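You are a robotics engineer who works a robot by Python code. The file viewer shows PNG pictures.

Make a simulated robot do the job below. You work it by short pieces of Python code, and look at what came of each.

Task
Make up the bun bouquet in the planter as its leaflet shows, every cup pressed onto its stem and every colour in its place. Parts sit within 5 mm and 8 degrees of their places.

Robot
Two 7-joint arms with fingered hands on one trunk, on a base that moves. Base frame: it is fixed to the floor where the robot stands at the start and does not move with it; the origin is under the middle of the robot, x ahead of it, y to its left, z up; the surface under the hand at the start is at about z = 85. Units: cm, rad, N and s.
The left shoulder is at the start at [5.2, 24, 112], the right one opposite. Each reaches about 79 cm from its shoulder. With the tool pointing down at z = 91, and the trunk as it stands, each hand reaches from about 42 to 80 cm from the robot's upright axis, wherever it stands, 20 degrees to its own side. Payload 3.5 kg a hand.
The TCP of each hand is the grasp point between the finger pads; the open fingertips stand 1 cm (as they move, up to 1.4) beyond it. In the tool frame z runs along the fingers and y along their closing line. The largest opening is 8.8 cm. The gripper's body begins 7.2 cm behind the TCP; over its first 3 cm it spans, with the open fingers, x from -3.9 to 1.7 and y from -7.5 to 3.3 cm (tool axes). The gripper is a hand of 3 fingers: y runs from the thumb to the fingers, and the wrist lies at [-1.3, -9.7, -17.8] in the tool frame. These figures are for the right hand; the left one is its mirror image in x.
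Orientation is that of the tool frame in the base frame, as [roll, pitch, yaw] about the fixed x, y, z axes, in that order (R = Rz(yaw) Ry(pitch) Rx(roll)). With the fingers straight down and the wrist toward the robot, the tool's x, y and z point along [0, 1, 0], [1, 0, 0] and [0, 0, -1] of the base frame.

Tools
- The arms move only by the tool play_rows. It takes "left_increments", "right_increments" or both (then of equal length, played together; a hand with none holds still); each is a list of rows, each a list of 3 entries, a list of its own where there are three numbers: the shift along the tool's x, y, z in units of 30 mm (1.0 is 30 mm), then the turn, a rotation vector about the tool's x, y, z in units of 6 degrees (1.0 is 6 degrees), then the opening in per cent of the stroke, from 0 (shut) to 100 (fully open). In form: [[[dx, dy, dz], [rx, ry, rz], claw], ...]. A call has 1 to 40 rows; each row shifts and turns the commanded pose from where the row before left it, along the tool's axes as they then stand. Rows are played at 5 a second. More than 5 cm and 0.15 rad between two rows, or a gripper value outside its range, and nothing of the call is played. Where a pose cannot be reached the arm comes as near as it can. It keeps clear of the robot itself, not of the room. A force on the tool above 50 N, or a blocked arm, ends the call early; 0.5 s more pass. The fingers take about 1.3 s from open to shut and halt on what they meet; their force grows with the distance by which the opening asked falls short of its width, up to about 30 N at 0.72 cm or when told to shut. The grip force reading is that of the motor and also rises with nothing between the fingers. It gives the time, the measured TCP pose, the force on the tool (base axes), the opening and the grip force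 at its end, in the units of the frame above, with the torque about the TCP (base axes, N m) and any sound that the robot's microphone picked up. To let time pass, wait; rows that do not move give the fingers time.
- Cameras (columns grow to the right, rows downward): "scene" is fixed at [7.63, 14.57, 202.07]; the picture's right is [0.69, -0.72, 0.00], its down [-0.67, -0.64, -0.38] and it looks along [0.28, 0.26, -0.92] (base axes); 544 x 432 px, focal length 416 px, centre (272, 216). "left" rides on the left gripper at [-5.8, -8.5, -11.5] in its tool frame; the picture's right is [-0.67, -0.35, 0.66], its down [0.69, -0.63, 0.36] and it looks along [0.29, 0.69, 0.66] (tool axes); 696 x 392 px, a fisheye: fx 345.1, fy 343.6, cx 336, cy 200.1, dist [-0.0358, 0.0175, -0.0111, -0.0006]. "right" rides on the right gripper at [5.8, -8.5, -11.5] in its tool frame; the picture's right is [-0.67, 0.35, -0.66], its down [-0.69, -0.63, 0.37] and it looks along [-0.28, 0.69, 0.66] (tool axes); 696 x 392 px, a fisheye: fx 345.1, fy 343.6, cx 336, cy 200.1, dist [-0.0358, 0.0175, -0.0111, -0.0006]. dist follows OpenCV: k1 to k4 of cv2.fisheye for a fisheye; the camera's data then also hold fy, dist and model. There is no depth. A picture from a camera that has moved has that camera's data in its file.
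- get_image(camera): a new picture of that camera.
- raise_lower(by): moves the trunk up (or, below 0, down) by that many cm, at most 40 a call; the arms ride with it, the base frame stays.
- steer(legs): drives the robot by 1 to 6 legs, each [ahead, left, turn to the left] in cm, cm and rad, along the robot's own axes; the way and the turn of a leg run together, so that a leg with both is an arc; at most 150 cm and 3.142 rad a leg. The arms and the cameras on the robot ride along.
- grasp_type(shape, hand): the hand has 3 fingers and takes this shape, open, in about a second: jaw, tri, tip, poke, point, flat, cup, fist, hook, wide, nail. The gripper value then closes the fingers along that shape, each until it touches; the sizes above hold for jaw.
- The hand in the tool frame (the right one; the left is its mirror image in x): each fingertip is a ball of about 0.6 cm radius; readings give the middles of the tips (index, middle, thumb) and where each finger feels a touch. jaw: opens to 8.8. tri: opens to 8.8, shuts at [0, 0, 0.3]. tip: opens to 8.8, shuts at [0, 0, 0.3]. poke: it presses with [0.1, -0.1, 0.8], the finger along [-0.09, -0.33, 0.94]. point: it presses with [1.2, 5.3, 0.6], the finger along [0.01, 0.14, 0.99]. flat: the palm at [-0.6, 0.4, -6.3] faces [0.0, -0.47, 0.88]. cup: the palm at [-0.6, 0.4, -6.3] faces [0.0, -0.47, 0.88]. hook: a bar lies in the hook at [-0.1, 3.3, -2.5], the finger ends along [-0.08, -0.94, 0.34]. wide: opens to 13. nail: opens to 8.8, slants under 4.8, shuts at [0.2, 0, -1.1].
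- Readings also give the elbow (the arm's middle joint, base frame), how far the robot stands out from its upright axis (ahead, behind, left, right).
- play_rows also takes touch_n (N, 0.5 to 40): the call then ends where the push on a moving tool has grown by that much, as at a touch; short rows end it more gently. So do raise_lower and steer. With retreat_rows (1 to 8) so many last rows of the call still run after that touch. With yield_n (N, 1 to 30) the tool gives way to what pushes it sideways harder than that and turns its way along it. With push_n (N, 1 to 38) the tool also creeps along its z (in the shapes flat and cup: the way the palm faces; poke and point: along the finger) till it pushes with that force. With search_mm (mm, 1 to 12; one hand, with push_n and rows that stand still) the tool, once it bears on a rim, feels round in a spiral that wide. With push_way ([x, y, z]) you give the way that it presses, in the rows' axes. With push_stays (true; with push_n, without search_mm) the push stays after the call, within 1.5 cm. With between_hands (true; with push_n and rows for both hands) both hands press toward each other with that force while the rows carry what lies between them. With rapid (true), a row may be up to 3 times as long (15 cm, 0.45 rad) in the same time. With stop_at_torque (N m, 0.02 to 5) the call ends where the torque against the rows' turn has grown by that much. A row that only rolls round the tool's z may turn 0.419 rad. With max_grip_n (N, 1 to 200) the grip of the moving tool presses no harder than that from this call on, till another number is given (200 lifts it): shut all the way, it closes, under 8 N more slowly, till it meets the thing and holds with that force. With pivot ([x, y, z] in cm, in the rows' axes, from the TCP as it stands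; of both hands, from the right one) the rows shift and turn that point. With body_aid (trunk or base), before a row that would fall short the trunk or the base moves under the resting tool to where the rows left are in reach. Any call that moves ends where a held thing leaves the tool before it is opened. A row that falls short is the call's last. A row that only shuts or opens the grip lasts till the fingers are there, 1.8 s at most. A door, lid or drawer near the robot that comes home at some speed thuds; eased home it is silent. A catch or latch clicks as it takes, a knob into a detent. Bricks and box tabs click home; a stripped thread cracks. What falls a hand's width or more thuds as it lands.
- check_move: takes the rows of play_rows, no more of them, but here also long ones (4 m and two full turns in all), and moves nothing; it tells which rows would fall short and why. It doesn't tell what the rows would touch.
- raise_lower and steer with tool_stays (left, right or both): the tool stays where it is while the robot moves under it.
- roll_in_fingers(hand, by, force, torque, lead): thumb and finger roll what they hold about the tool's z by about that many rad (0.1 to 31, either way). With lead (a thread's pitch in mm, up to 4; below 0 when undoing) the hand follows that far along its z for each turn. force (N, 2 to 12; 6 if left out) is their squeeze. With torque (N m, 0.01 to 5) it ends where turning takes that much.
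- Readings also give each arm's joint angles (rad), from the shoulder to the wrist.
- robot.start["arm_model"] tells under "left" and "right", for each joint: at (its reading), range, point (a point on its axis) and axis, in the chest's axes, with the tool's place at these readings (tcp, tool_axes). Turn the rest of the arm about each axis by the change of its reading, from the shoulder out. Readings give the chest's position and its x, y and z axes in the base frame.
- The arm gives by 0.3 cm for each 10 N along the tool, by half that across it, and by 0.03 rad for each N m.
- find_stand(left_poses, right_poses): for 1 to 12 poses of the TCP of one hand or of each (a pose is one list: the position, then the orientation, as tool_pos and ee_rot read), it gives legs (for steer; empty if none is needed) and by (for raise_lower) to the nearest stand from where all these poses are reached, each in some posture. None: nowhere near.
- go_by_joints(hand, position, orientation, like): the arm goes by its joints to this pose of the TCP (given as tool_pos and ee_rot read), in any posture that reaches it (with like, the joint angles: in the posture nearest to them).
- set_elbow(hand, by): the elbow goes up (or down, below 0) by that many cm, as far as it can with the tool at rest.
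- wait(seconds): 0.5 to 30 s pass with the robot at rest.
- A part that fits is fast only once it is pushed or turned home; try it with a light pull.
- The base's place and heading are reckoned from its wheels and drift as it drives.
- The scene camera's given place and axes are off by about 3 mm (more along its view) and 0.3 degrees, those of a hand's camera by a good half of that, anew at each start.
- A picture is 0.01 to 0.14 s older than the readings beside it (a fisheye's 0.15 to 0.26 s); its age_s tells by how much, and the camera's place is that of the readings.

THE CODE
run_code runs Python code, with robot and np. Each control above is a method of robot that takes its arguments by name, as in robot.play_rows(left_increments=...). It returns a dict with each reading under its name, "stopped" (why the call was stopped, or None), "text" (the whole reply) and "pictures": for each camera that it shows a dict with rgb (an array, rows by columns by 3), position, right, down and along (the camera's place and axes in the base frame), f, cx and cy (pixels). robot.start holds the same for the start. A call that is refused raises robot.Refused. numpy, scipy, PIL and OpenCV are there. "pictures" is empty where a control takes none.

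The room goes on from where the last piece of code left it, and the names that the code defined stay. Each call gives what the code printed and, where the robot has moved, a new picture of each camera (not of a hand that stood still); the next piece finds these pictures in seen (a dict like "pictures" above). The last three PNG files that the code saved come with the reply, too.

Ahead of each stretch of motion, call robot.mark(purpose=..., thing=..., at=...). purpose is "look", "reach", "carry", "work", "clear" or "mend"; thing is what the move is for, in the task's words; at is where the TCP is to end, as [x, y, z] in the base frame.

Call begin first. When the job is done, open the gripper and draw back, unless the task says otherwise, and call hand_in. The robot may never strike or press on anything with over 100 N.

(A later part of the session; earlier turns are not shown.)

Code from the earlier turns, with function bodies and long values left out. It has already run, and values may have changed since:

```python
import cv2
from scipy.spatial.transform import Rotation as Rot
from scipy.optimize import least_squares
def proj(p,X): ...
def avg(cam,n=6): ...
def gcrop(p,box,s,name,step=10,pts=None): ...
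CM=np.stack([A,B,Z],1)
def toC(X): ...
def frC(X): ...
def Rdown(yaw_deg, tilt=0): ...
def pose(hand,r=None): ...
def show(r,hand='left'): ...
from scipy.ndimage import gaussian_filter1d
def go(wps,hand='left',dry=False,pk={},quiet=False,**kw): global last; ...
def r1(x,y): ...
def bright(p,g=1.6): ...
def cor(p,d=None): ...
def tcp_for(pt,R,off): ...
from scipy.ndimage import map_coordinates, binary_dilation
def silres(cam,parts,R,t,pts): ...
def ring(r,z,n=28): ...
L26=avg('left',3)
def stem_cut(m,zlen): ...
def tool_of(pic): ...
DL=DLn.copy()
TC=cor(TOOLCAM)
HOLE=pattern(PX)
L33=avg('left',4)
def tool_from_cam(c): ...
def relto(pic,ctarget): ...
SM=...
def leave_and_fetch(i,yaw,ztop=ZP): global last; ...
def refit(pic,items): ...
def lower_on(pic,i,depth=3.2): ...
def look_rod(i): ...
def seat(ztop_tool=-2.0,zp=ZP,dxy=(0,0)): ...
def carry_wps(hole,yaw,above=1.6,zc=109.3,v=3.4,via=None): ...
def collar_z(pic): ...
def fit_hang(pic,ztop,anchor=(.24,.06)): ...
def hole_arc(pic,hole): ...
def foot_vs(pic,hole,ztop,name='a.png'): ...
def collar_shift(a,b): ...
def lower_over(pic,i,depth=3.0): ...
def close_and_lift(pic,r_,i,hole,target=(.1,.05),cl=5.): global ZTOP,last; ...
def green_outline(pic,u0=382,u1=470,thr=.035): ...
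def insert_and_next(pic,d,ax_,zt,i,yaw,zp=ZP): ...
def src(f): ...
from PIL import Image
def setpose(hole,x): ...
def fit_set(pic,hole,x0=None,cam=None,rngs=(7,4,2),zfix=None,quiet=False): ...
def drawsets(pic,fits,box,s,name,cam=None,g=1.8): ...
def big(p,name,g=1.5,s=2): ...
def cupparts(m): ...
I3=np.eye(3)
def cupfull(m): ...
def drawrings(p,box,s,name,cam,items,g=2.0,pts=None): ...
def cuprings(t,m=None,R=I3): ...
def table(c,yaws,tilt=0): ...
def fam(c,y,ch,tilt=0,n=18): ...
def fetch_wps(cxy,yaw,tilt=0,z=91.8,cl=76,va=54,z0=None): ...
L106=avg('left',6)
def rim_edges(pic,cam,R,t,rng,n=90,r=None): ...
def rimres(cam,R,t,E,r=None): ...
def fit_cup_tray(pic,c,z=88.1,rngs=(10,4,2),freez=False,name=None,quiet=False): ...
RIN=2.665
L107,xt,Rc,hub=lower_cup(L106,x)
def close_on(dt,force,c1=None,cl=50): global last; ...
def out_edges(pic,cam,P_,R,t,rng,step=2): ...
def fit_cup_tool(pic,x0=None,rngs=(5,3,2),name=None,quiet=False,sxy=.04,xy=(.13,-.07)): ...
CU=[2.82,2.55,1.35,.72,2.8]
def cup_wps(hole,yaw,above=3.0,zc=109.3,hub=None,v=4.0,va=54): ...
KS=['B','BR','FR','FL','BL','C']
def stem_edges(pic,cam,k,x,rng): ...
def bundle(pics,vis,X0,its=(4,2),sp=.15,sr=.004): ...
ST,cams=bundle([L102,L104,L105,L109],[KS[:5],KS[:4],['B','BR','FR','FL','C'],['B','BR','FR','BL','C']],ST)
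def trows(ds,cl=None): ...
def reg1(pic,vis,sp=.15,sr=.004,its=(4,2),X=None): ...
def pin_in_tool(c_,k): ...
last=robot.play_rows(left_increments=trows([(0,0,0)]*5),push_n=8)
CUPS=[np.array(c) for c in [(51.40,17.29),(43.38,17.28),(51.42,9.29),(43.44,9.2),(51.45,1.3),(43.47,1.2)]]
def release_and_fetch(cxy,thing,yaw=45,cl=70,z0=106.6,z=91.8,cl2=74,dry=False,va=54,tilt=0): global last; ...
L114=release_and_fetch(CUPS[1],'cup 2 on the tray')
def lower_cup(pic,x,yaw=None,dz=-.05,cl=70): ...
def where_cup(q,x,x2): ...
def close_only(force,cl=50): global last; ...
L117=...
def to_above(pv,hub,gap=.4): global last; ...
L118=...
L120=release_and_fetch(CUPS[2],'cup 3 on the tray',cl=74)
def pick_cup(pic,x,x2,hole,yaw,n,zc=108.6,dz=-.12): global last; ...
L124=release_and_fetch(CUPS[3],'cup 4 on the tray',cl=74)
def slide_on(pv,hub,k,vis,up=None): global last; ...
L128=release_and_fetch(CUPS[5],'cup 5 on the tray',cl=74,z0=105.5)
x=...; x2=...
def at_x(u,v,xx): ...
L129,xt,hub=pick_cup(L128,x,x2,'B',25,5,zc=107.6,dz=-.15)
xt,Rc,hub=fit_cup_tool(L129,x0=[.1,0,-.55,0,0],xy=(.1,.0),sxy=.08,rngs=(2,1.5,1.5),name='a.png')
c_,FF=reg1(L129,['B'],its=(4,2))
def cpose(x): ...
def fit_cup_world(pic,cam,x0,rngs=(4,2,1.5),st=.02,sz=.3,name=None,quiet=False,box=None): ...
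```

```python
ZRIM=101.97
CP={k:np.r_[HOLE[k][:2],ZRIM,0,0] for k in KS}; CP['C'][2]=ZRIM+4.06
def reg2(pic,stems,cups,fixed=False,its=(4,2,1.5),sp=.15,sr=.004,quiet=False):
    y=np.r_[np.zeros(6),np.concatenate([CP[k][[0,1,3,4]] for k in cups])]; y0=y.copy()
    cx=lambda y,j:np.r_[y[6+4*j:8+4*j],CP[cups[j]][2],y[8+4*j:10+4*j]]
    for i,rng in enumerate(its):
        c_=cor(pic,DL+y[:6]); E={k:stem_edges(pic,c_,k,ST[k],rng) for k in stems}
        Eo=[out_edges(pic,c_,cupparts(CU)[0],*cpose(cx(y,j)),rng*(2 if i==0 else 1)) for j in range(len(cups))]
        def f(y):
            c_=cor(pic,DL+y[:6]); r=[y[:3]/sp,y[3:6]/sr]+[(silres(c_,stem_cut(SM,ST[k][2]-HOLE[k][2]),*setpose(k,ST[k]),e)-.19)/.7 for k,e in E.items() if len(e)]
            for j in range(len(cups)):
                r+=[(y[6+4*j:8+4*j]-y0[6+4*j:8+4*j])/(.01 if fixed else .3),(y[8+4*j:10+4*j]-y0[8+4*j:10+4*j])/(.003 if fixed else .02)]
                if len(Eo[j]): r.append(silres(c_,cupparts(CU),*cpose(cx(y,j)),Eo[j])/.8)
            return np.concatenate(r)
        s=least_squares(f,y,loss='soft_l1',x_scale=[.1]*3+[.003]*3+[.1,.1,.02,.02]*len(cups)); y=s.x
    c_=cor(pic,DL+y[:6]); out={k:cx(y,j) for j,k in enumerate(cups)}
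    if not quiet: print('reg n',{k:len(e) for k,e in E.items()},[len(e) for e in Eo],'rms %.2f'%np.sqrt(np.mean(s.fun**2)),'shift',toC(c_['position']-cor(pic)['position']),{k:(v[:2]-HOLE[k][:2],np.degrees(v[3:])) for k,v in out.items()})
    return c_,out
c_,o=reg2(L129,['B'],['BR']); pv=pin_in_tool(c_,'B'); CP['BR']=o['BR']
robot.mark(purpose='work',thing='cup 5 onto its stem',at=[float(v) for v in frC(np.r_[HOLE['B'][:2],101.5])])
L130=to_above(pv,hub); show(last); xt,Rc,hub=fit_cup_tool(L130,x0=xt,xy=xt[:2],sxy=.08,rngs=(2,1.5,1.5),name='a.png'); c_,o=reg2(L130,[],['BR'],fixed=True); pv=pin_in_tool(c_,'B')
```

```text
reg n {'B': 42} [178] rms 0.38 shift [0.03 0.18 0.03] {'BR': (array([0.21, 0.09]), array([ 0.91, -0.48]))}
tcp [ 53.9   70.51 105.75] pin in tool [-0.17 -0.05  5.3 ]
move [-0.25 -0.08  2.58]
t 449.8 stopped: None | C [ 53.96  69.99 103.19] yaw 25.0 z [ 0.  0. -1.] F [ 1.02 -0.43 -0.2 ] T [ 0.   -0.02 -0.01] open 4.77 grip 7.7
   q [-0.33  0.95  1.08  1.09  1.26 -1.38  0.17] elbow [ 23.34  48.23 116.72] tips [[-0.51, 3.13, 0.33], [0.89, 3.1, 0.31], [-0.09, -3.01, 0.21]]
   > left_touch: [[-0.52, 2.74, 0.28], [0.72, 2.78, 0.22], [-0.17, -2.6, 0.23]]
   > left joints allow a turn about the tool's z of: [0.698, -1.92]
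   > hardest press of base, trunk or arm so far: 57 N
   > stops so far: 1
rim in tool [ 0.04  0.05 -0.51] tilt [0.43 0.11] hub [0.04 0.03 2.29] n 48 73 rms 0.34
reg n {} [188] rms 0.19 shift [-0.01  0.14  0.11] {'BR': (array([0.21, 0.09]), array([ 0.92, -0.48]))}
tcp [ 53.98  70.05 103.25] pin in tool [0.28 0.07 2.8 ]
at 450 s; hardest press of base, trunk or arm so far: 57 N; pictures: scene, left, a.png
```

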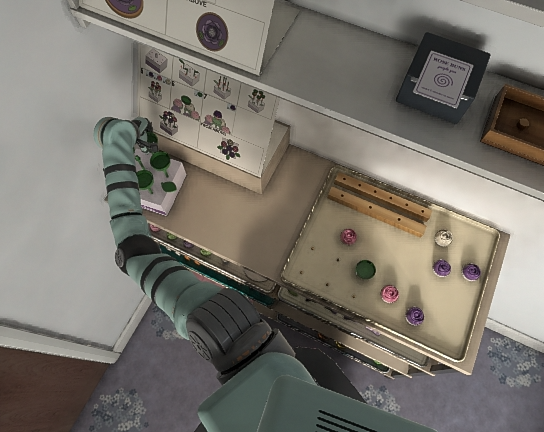

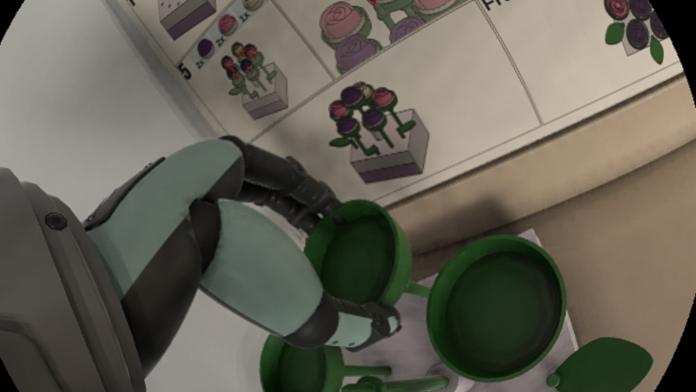

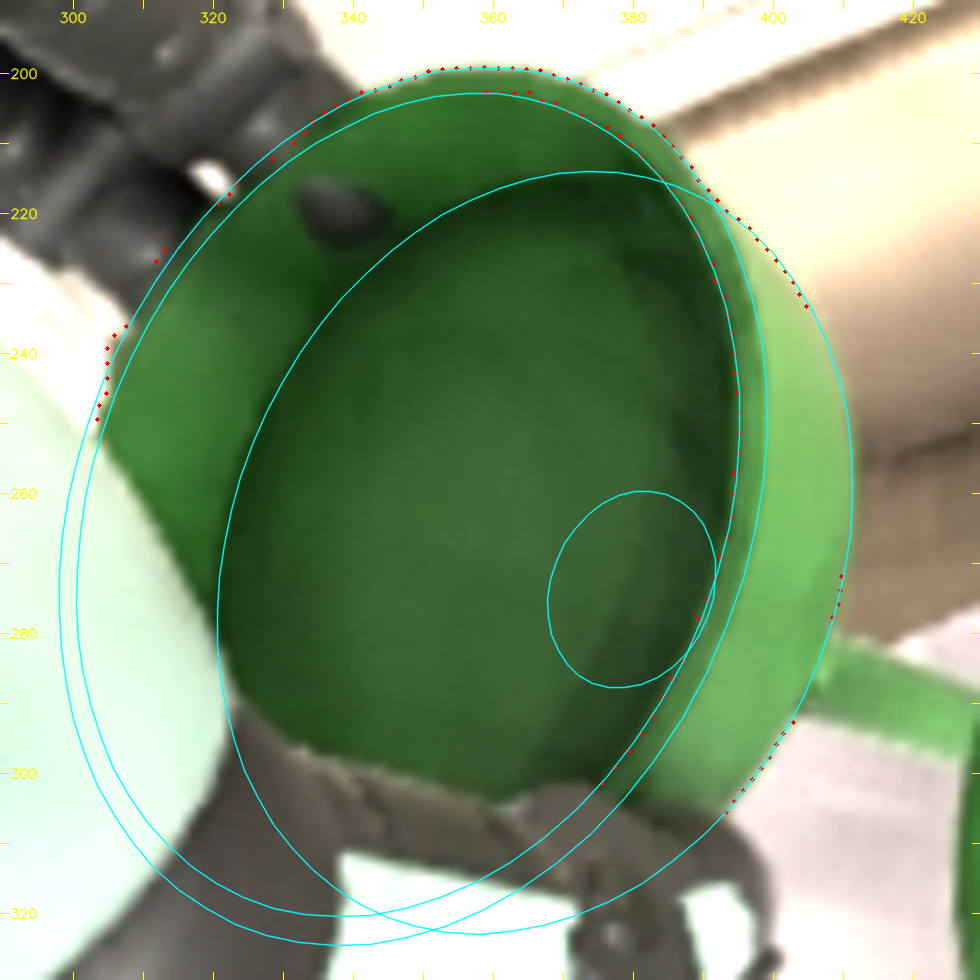

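```python
def slide_on(pv,hub,k,regf,xt,up=None):
    global last
    d=pv-hub; gap=d[2]; Rt_=pose('left')[1]
    u=Rt_.T@frC(np.r_[HOLE[k][:2]-ST[k][:2],0]) if up is None else np.array(up)
    if np.linalg.norm(u)<.1: u=u*0
    last=robot.play_rows(left_increments=trows([(d[0]*.7,d[1]*.7,.04),(d[0]*.3,d[1]*.3,.1),(0,0,gap-.14+.05),(0,0,.3),(0,0,.3),(u[0]*.5,u[1]*.5,.3),(u[0]*.5,u[1]*.5,.25),(0,0,.2),(0,0,.15)]),touch_n=3.5); show(last)
    sn='snap' in last['text']
    q=avg('left',3); c_=regf(q); pv2=pin_in_tool(c_,k); xt,Rc,h2=fit_cup_tool(q,x0=xt,xy=xt[:2],sxy=.08,rngs=(2,1.5,1.5),name='b.png')
    pt_,Rt_=tool_from_cam(c_); print('pin inside by %.2f'%(h2[2]-pv2[2]),'hub off hole',toC(pt_+Rt_@h2)[:2]-HOLE[k][:2])
    if sn: return q,True
    if h2[2]-pv2[2]<.6 or np.degrees(np.linalg.norm(xt[3:]))>5: return q,False
    last=robot.play_rows(left_increments=trows([(0,0,0)]*4),push_n=7.5); show(last)
    return q,'snap' in last['text']
L131,snapped=slide_on(pv,hub,'B',lambda q:reg2(q,[],['BR'],fixed=True)[0],xt); print(snapped)
```

```text
t 452.3 stopped: stopped in row 9 (left hand): the force on the tool changed by as much as was asked; the commanded pose now lies on the row's line, as far along as the tool got | C [ 53.93  70.23 101.36] yaw 25.0 z [ 0. -0. -1.] F [0.4  0.61 0.4 ] T [ 0.03 -0.01 -0.02] open 4.76 grip 8.0
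   q [-0.31  0.93  1.07  1.05  1.24 -1.33  0.12] elbow [ 23.73  48.08 116.25] tips [[-0.51, 3.13, 0.33], [0.89, 3.1, 0.31], [-0.09, -3.01, 0.21]]
   > left_touch: [[-0.57, 2.72, 0.33], [0.74, 2.78, 0.22], [-0.13, -2.64, 0.19]]
   > left joints allow a turn about the tool's z of: [0.524, -1.745]
   > heard: snap
   > hardest press of base, trunk or arm so far: 57 N
   > stops so far: 1
   > stopped in row 9 (left hand): the force on the tool changed by as much as was asked; the commanded pose now lies on the row's line, as far along as the tool got
reg n {} [176] rms 0.36 shift [ 0.32 -0.03 -0.02] {'BR': (array([0.21, 0.09]), array([ 0.59, -0.45]))}
tcp [ 54.16  70.18 101.38] pin in tool [ 0.23 -0.13  0.93]
rim in tool [ 0.01  0.09 -0.55] tilt [-0.28  1.02] hub [0.06 0.1  2.25] n 48 70 rms 0.28
pin inside by 1.33 hub off hole [ 0.3  -0.06]
True
at 452 s; hardest press of base, trunk or arm so far: 57 N; pictures: scene, left, b.png
```

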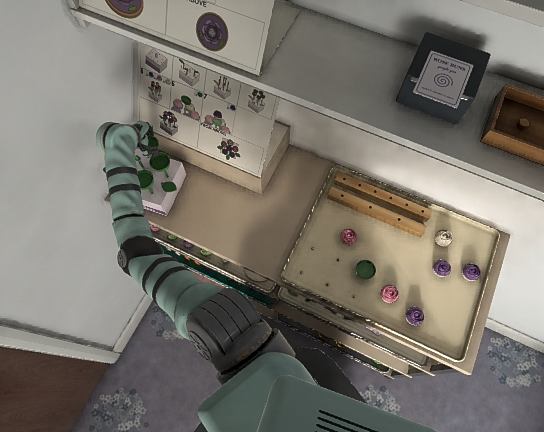

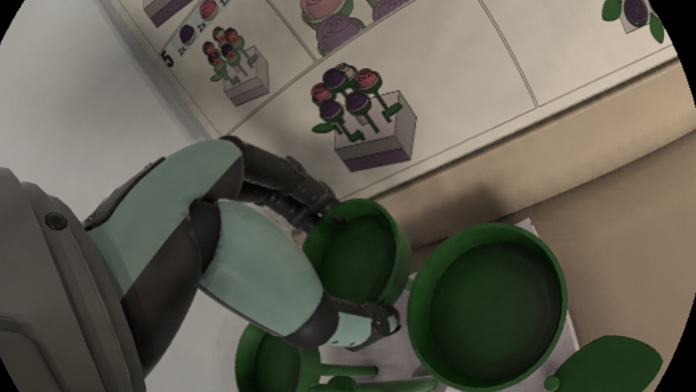

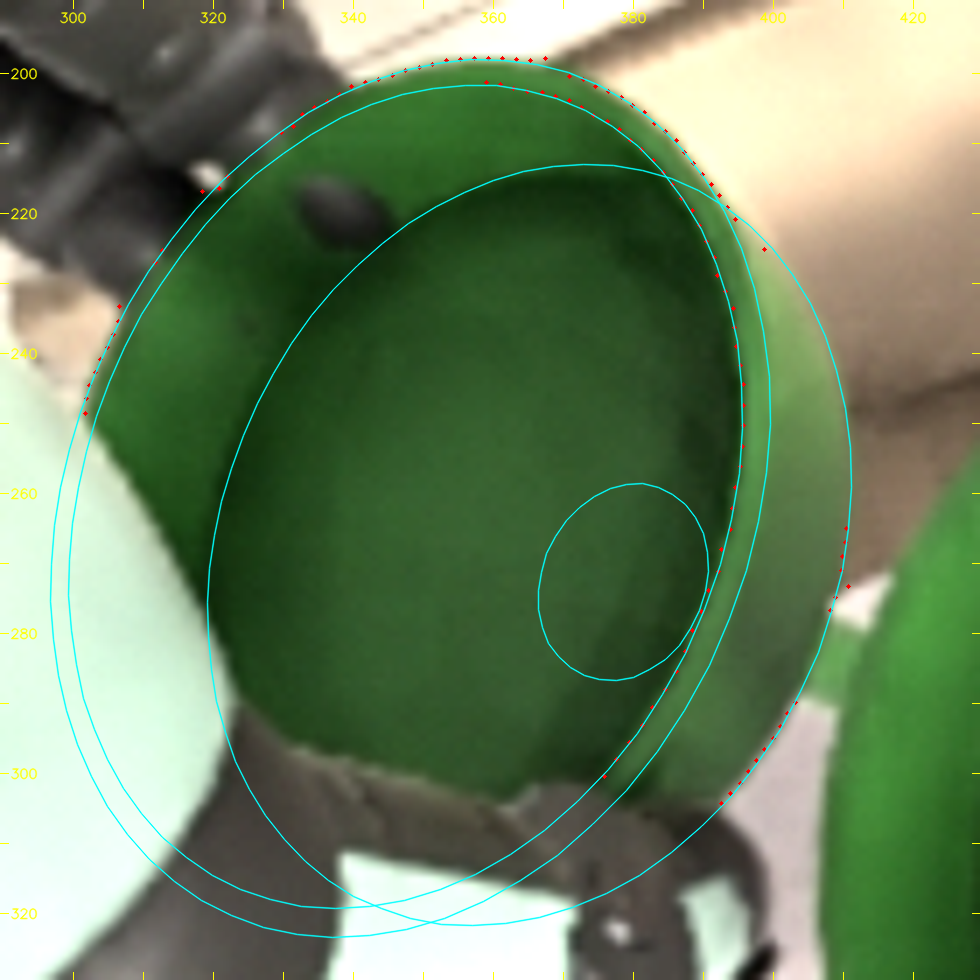

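```python
ims=[]
for p,c in [(L26,(59.6,7.3)),(L128,(58.7,9.2)),(L120,(58.7,9.2)),(L107,(58.7,9.2)),(L128,(48,-7.3)),(L33,(59.6,7.3))]:
    u,v=proj(cor(p),frC([c[0],c[1],87])).astype(int); dist=np.linalg.norm(frC([c[0],c[1],87])-p['position']); h=int(3.6*345/dist); print(u,v,dist,np.degrees(np.arcsin((p['position'][2]-87)/dist)))
    im=Image.fromarray(bright(p,1.7)['rgb']).crop((u-h,v-h,u+h,v+h)).resize((420,420),Image.BICUBIC); ims.append(np.array(im))
Image.fromarray(np.vstack([np.hstack(ims[:3]),np.hstack(ims[3:])])).save('a.png')
```

```text
286 348 25.5655804617806 33.283679798231546
351 90 29.713318612321057 32.901112733447356
419 158 20.848419834332102 48.85568056030925
542 108 15.63870987275462 53.49209077642206
564 199 17.440804022719114 67.73117589483624
337 40 19.030827736057272 51.0491535538116
at 452 s; hardest press of base, trunk or arm so far: 57 N; pictures: a.png
```

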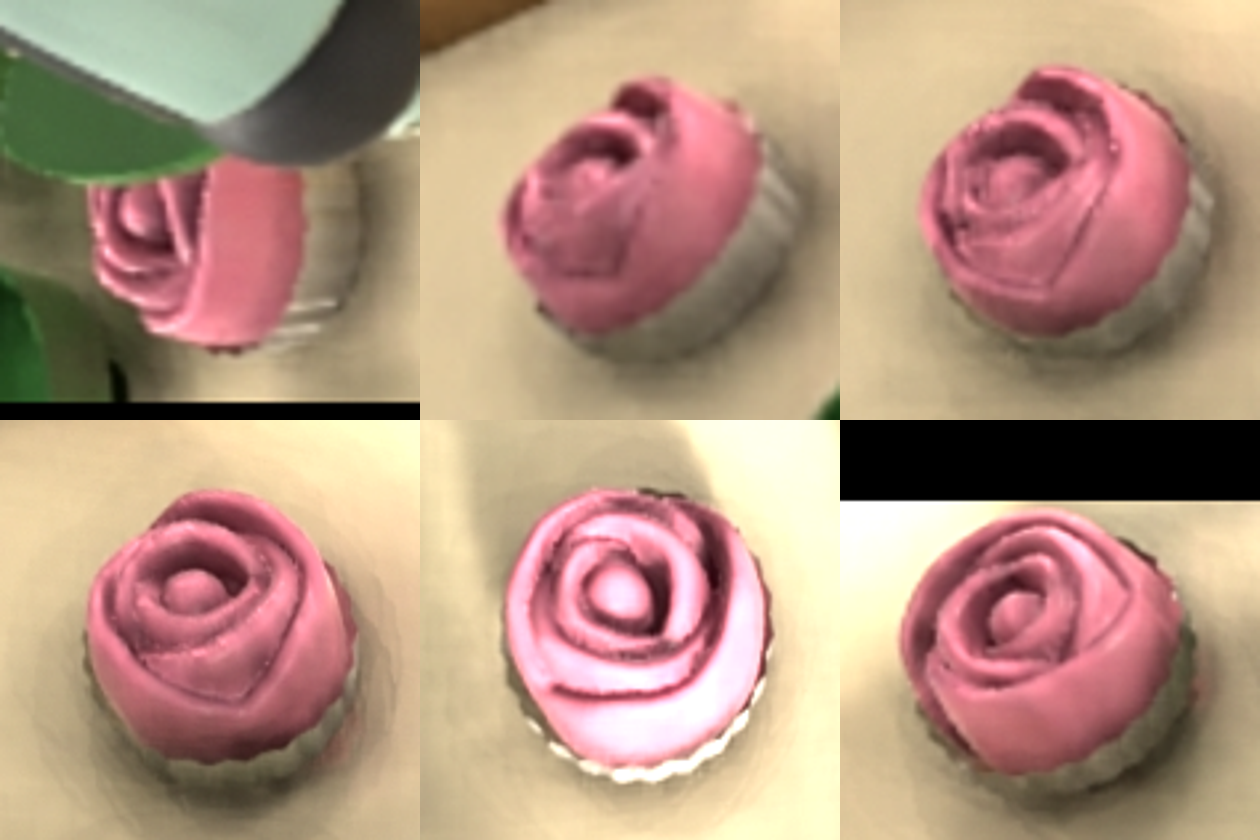

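```python
def tray_cam(p,c):
    """camera shifted so that a seen cup lies at its place in the common tray frame"""
    xx=fit_cup_tray(p,c,z=88.15,freez=True,quiet=True); q=dict(cor(p)); q['position']=q['position']+frC(np.r_[c,88.15]-xx); return q
TV=[(L106,(51.38,9.27)),(L107,(51.38,9.27)),(L120,(51.38,1.27)),(L124,(51.38,1.27)),(L128,(51.38,1.27)),(L114,(51.38,9.27))]
TCAM=[tray_cam(p,c) for p,c in TV]
ZF=85.35
def bunrings(t,m,R=I3): return [t+ring(r,z,48)@R.T for r,z in m]
BM=[(1.95,0),(2.3,1.3),(1.9,3.2),(.4,3.9)]
def bunsheet(items,m,name='a.png'):
    ims=[]
    for p,cam,c in items:
        X=frC(c); u,v=proj(cam,X+[0,0,1.8]).astype(int); dist=np.linalg.norm(X-cam['position']); h=int(3.6*345/dist)
        drawrings(p,(u-h,v-h,u+h,v+h),420/(2*h),'t.png',cam,bunrings(X,m),1.7); ims.append(np.array(Image.open('t.png').resize((420,420))))
    while len(ims)%3: ims.append(ims[0]*0)
    Image.fromarray(np.vstack([np.hstack(ims[i:i+3]) for i in range(0,len(ims),3)])).save(name)
bunsheet([(p,cam,[58.75,9.15,ZF]) for (p,_),cam in zip(TV,TCAM)],BM)
```

```text
at 452 s; hardest press of base, trunk or arm so far: 57 N; pictures: t.png, a.png
```

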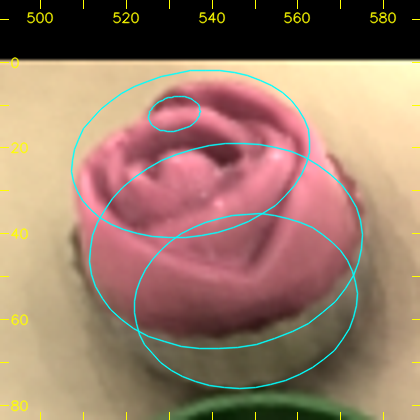

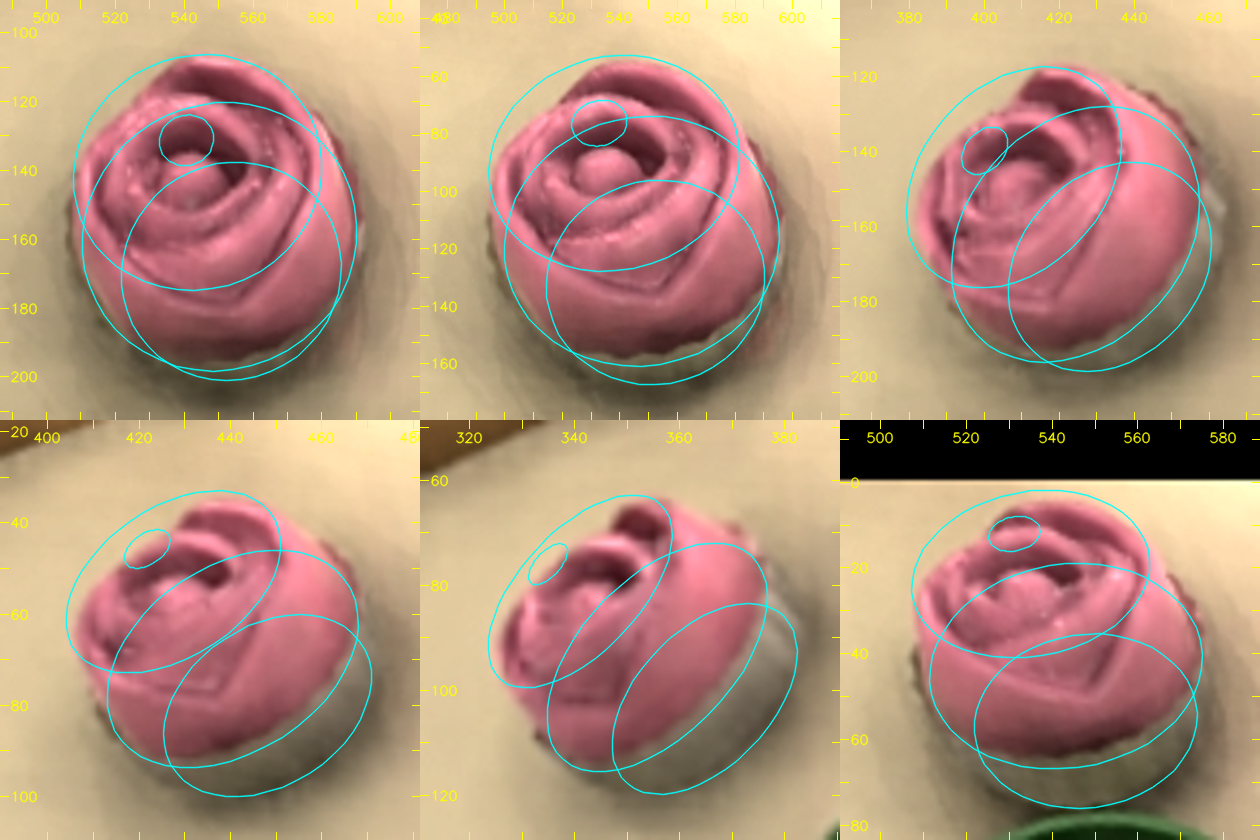

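```python
px=[(541.5,143),(535,93.5),(408,150),(429.5,58),(344,86),(534,25)]
s=least_squares(lambda X:np.concatenate([proj(c,frC(X))-p for c,p in zip(TCAM,px)]),[58.7,9.2,88.3]); print(s.x,s.fun); bud=s.x
# case rim (near side, top edge), case foot, silhouettes
rim=[[(520,184),(535,194),(550,195.5),(570,190),(585,175),(591.5,160),(506.5,160),(586,140)],[(510,143),(530,156),(550,157),(575,149),(592,130),(596,110),(495,115)],[(410,191.5),(425,193),(440,187),(453,173),(459,155),(449,128)],[(415,88),(430,93),(445,90),(460,81),(468,68),(461,48)],[(340,114),(352,111),(364,103),(375,88),(377,75)],[(520,58),(535,63),(550,62),(565,55),(575,42),(508,42)]]
s=least_squares(lambda y:np.concatenate([silres(c,[ring(y[2],y[3],90)],I3,frC([y[0],y[1],ZF]),np.array(p,float)) for c,p in zip(TCAM,rim)]),[58.7,9.2,2.3,1.3],loss='soft_l1'); print(s.x,np.std(s.fun)); cr=s.x
BM=[(2.1,0),(cr[2],cr[3]),(2.0,2.4),(1.7,3.1),(.4,bud[2]-ZF)]
bunsheet([(p,cam,[cr[0],cr[1],ZF]) for (p,_),cam in zip(TV,TCAM)],BM)
```

```text
[58.85  9.36 87.97] [-0.07  0.19  0.33  1.04  0.85 -0.74 -1.19 -1.07 -0.74 -1.85 -0.07  1.39]
[58.98  9.17  2.43  1.37] 1.2841675998817126
at 452 s; hardest press of base, trunk or arm so far: 57 N; pictures: t.png, a.png
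```

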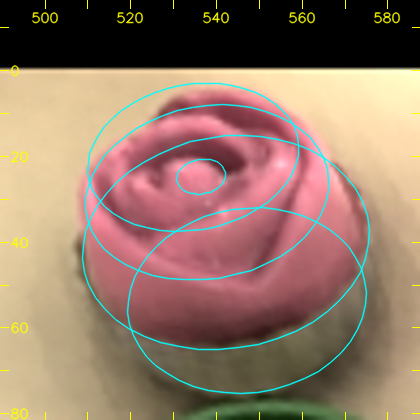

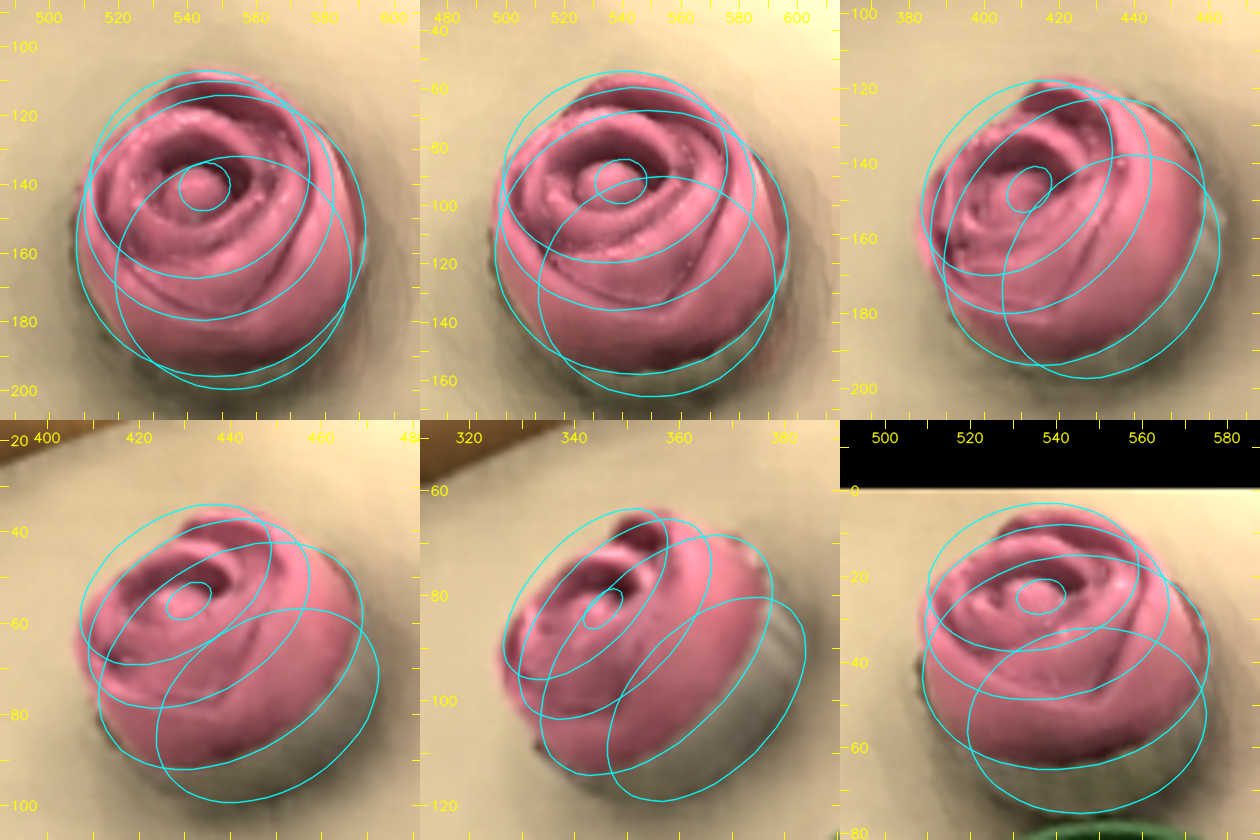

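```python
BM=[(2.1,0),(2.42,1.37),(1.8,3.0)]
def bun_edges(pic,cam,R,t,rng,half=85,sig=None):
    x=cv2.GaussianBlur(pic['rgb'].astype(np.float32),(0,0),.6); v=R.T@(np.array(cam['position'])-t); a0=np.arctan2(v[1],v[0]); an=a0+np.radians(np.linspace(-half,half,70))
    P_=lambda r:proj(cam,t+np.c_[r*np.cos(an),r*np.sin(an),np.full(len(an),BM[1][1])]@R.T)
    Q=P_(BM[1][0]); T_=np.gradient(Q,axis=0); N=np.c_[T_[:,1],-T_[:,0]]; N/=np.linalg.norm(N,axis=1)[:,None]; N*=np.sign(((Q-P_(0))*N).sum(1))[:,None]; tt=np.arange(-rng-2,rng+2.01,.25); out=[]
    for p_,n in zip(Q,N):
        if not(6<p_[0]<690 and 6<p_[1]<386): continue
        pr=np.stack([map_coordinates(x[...,k],[p_[1]+tt*n[1],p_[0]+tt*n[0]],order=1,mode='nearest') for k in range(3)],1)
        ch_=(pr[:,0]+pr[:,2]-2*pr[:,1])/(pr.sum(1)+20); gr=-np.gradient(gaussian_filter1d(ch_,2)); k=8+np.argmax(gr[8:-8])
        if ch_[k-8]<.1 or ch_[k+8]>.5*ch_[k-8] or gr[k]<gr[k-1] or gr[k]<gr[k+1]: continue
        w=np.clip(gr[k-4:k+5]-.5*gr[k],0,None); out.append(p_+n*(tt[k-4:k+5]@w/w.sum()))
    return np.array(out).reshape(-1,2)
def fit_bun(pic,cam,t0,R=I3,rngs=(12,6,3),name=None,half=85,excl=None,man=None,base=True):
    """t0: middle of the bun's foot (camera's frame); z is kept"""
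    t=np.array(t0,float)
    for rng in rngs:
        E=bun_edges(pic,cam,R,t,rng,half) if man is None else np.array(man,float)
        if excl is not None and len(E): E=E[~excl(E)]
        if len(E)<4: print('few edges'); break
        s=least_squares(lambda y:silres(cam,[ring(*BM[1],90)],R,np.r_[y,t[2]],E)/.8,t[:2],loss='soft_l1'); t=np.r_[s.x,t[2]]
    print('bun',toC(t) if base else t,'n',len(E),'rms %.2f'%np.sqrt(np.mean(s.fun**2)) if len(E)>3 else '')
    if name:
        u,v=proj(cam,t+R[:,2]*1.6).astype(int); drawrings(pic,(max(u-75,0),max(v-70,0),min(u+75,696),min(v+70,392)),6.5,name,cam,bunrings(t,BM,R),1.8,E if len(E) else None)
    return t
for (p,_),cam in zip(TV,TCAM): fit_bun(p,cam,frC([58.9,9.2,ZF]),rngs=(5,3))
t=fit_bun(L128,TCAM[4],frC([48,-7.3,ZF]),name='b.png')
BUNS={'pink1':np.array([58.95,9.2]),'pink2':toC(t)[:2]}
L132=release_and_fetch(BUNS['pink1'],'a pink bun on the tray',cl=70,z=92.2,cl2=68,va=57)
if L132: tb=fit_bun(L132,cor(L132),frC(np.r_[BUNS['pink1'],ZF]),name='a.png'); x2=fit_cup_tray(L132,CUPS[4],z=88.15,freez=True); S22=avg('scene',6); gcrop(bright(S22,1.3),(95,130,205,230),9,'c.png')
```

```text
bun [59.02  9.16 85.35] n 64 rms 0.85
bun [59.02  9.18 85.35] n 62 rms 1.00
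bun [59.06  9.21 85.35] n 70 rms 0.79
bun [59.06  9.22 85.35] n 70 rms 0.58
bun [59.07  9.37 85.35] n 70 rms 0.46
bun [59.08  9.19 85.35] n 69 rms 0.51
bun [48.3  -7.41 85.35] n 70 rms 1.16
worst-case clearance 5.0 fore-shelf at [58.97 10.55 94.01]
(True, 24)
t 453.5 stopped: None | C [ 53.92  70.23 101.31] yaw 25.0 z [ 0. -0. -1.] F [-0.75 -0.39  0.5 ] T [-0.03 -0.   -0.01] open 6.13 grip 0.0
   q [-0.31  0.93  1.07  1.05  1.24 -1.33  0.12] elbow [ 23.73  48.08 116.25] tips [[-0.5, 3.68, 0.37], [0.9, 3.57, 0.22], [0.0, -3.72, 0.26]]
   > left joints allow a turn about the tool's z of: [0.524, -1.745]
   > hardest press of base, trunk or arm so far: 57 N
   > stops so far: 1
t 459.2 stopped: None | C [58.99  9.3  92.37] yaw 45.0 z [ 0.  0. -1.] F [ 0.29 -0.09 -0.2 ] T [ 0.03 -0.01 -0.03] open 6.03 grip 0.1
   q [ 0.28  0.19 -0.15  1.69  0.4  -2.27  2.14] elbow [ 29.92  21.71 103.36] tips [[-0.52, 3.6, 0.32], [0.9, 3.57, 0.22], [0.0, -3.72, 0.26]]
   > left joints allow a turn about the tool's z of: [5.934, -1.222]
   > hardest press of base, trunk or arm so far: 57 N
   > stops so far: 1
bun [58.91  9.32 85.35] n 59 rms 1.15
cup [51.33  1.27 88.15] n 0 rms 0.00
at 459 s; hardest press of base, trunk or arm so far: 57 N; pictures: scene, left, b.png, a.png, c.png
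```

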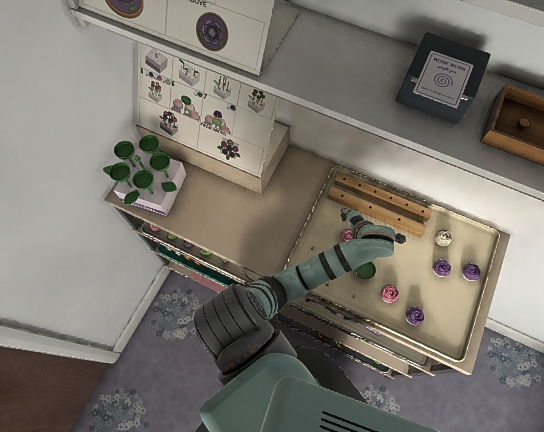

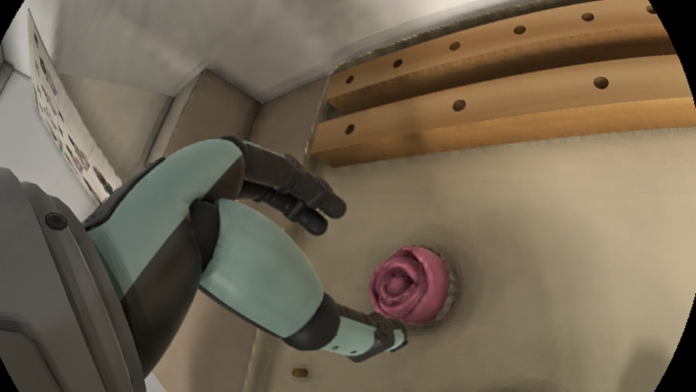

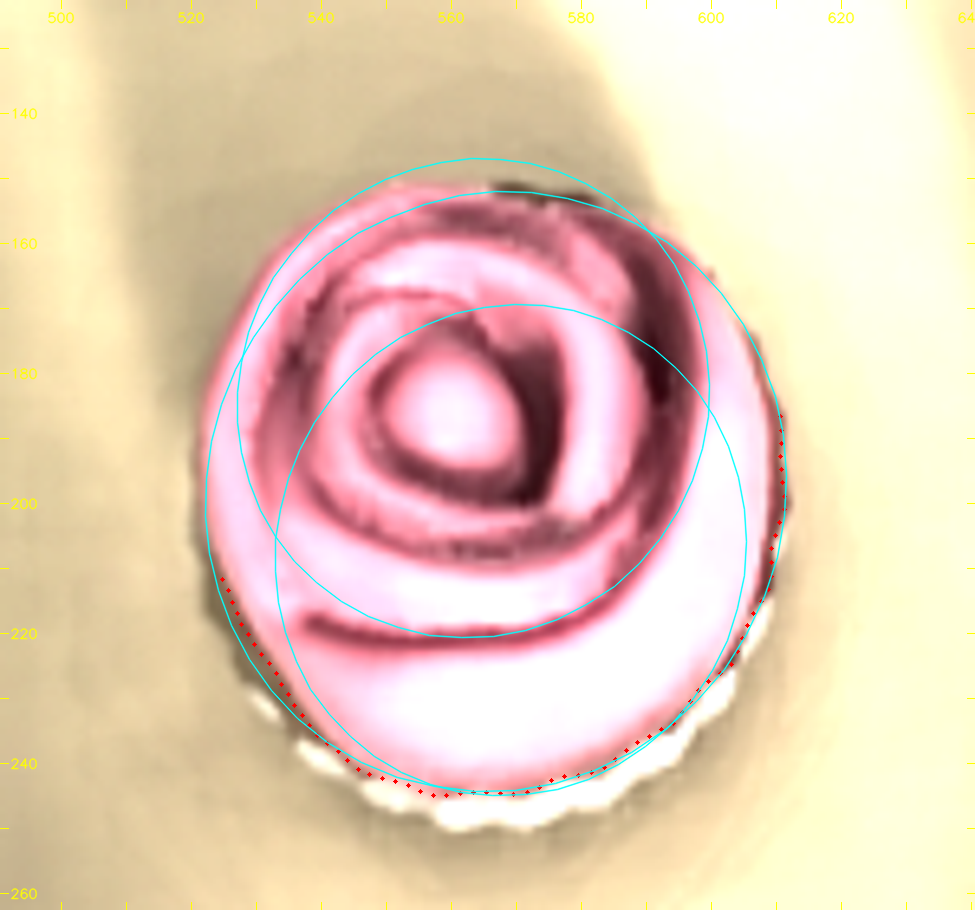

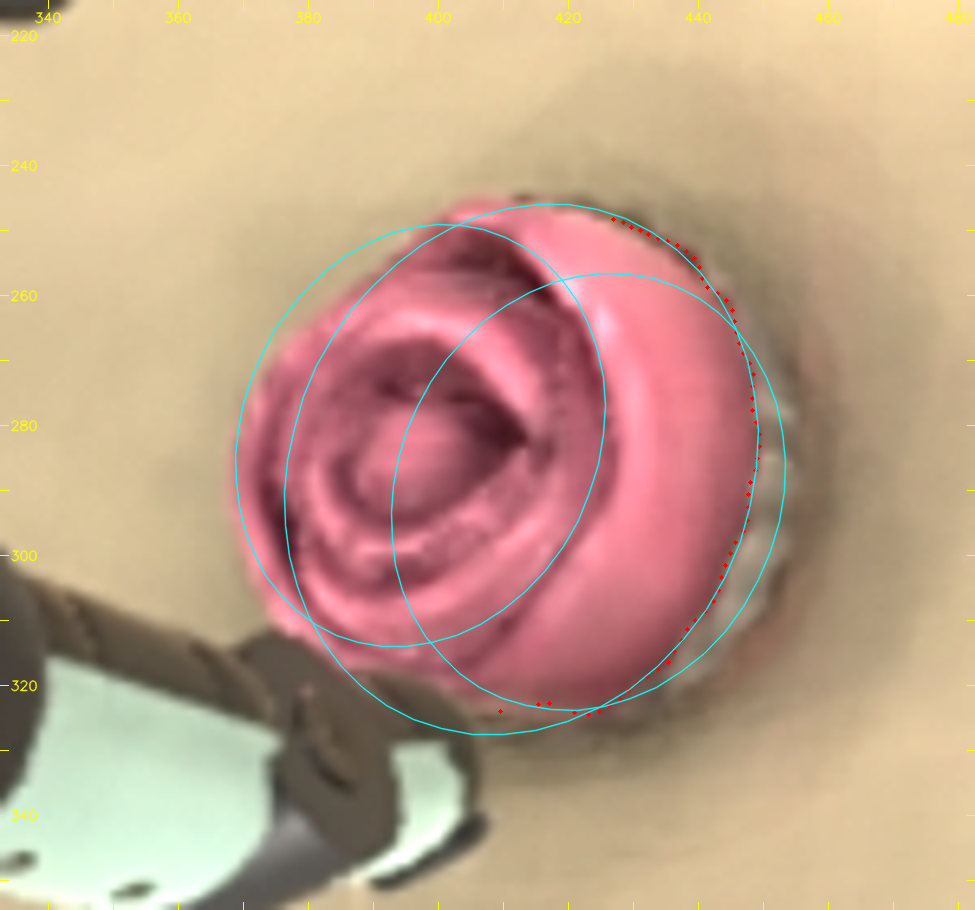

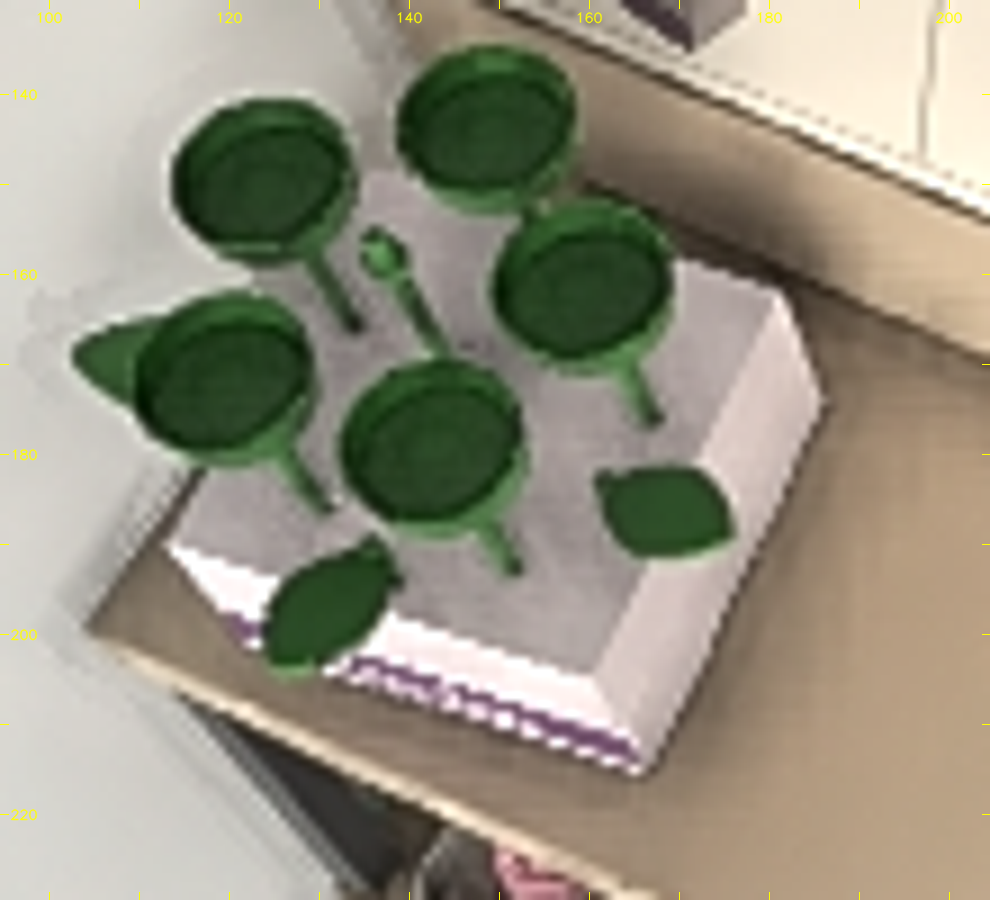

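```python
BM=[(2.1,0),(2.3,1.4),(1.8,3.0)]; HB=2.35; BOFF=np.array([.08,-.04,0]); RT=np.diag([1,-1,-1.])
def lower_bun(pic,tb,yaw=None,cl=66):
    Rk=pose('left')[1] if yaw is None else Rdown(yaw); ct=relto(pic,tcp_for(toC(tb)+[0,0,HB],Rk,BOFF))
    go([(ct+[0,0,2.4],Rk,None,1.3),(ct+[0,0,.5],Rk,cl,1.3),(ct,Rk,cl,.6)],pk=dict(blend=.8))
    return avg('left',4)
thumb=lambda E:(E[:,1]>300)&(E[:,0]<405)
def bun_in_tool(pic,z=None,name='a.png',xy=None,rngs=(7,4,3),**k):
    if z is None: z=(tool_of(pic)[0][2]+pose('left')[0][2])/2-ZF
    return fit_bun(pic,TC,np.r_[BOFF[:2] if xy is None else xy,z],R=RT,rngs=rngs,name=name,excl=thumb,base=False,**k)
tb=fit_bun(L132,cor(L132),frC(np.r_[BUNS['pink1'],ZF]))
L133=lower_bun(L132,tb); bt=bun_in_tool(L133)
```

```text
bun [58.96  9.17 85.35] n 70 rms 1.46
t 460.7 stopped: None | C [59.08  9.01 87.41] yaw 45.0 z [ 0.  0. -1.] F [ 0.42 -0.66 -0.1 ] T [0.02 0.03 0.  ] open 5.89 grip 0.1
   q [ 0.27  0.25 -0.24  1.55  0.36 -2.09  2.18] elbow [ 30.13  22.83 103.58] tips [[-0.5, 3.45, 0.27], [0.9, 3.57, 0.22], [-0.05, -3.59, 0.26]]
   > left joints allow a turn about the tool's z of: [1.745, -1.222]
   > hardest press of base, trunk or arm so far: 57 N
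   > stops so far: 1
bun [ 0.03 -0.16  2.06] n 43 rms 0.77
at 461 s; hardest press of base, trunk or arm so far: 57 N; pictures: scene, left, a.png
```

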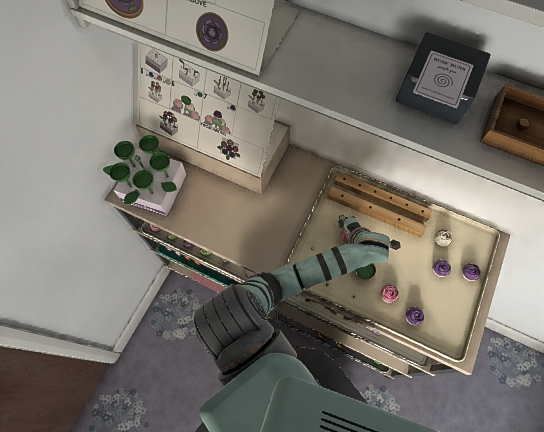

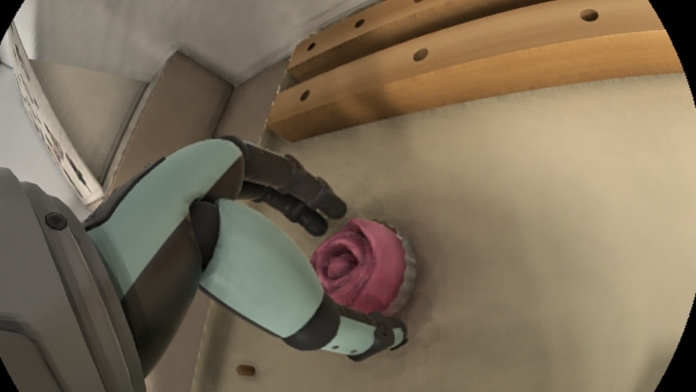

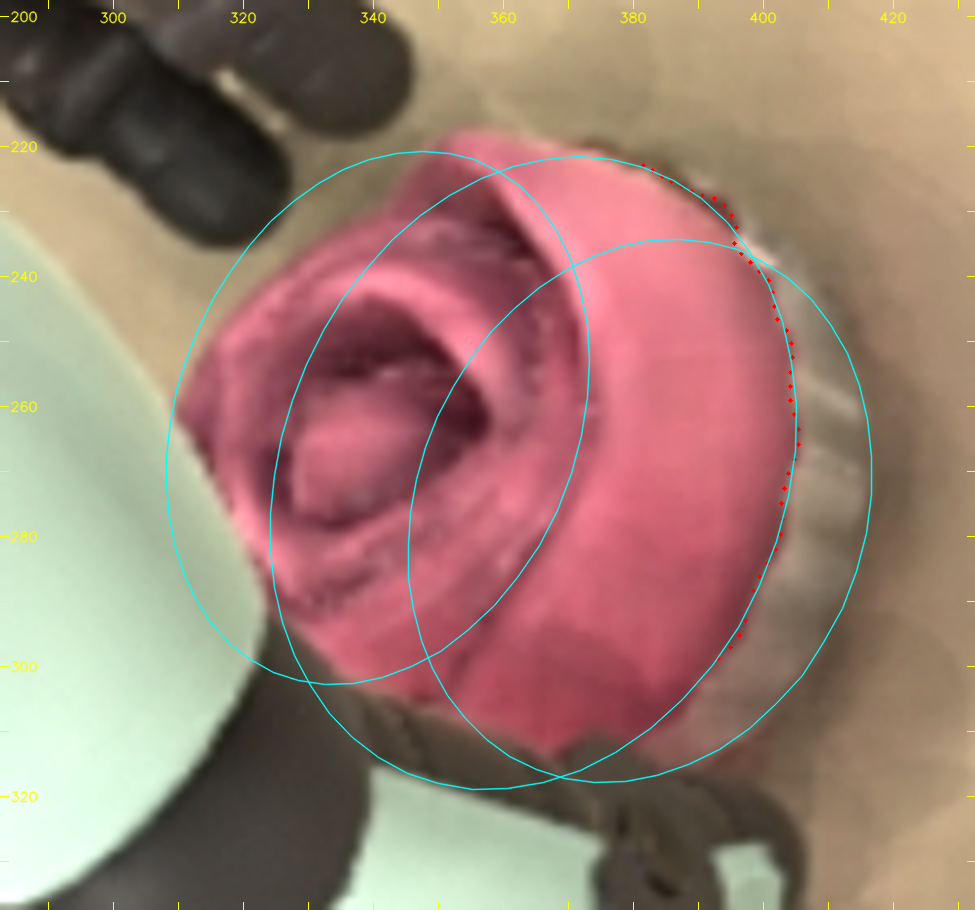

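```python
close_on([-.03,-.05,-.2],2.5,cl=35)
L134=avg('left',5); bt=bun_in_tool(L134)
```

```text
t 462.2 stopped: None | C [59.08  9.19 87.74] yaw 45.0 z [ 0.  0. -1.] F [0.72 0.3  0.  ] T [-0.    0.02  0.01] open 3.88 grip 2.1
   q [ 0.27  0.24 -0.24  1.56  0.36 -2.1   2.18] elbow [ 30.13  22.83 103.58] tips [[-0.47, 2.61, 0.34], [0.88, 2.6, 0.37], [0.04, -2.7, 0.24]]
   > left_touch: [[-0.46, 2.26, 0.62], [0.72, 2.17, 0.62], [-0.12, -2.25, 0.51]]
   > left joints allow a turn about the tool's z of: [1.745, -1.222]
   > hardest press of base, trunk or arm so far: 57 N
   > stops so far: 1
bun [0.12 0.06 2.35] n 44 rms 0.68
at 462 s; hardest press of base, trunk or arm so far: 57 N; pictures: scene, left, a.png
```

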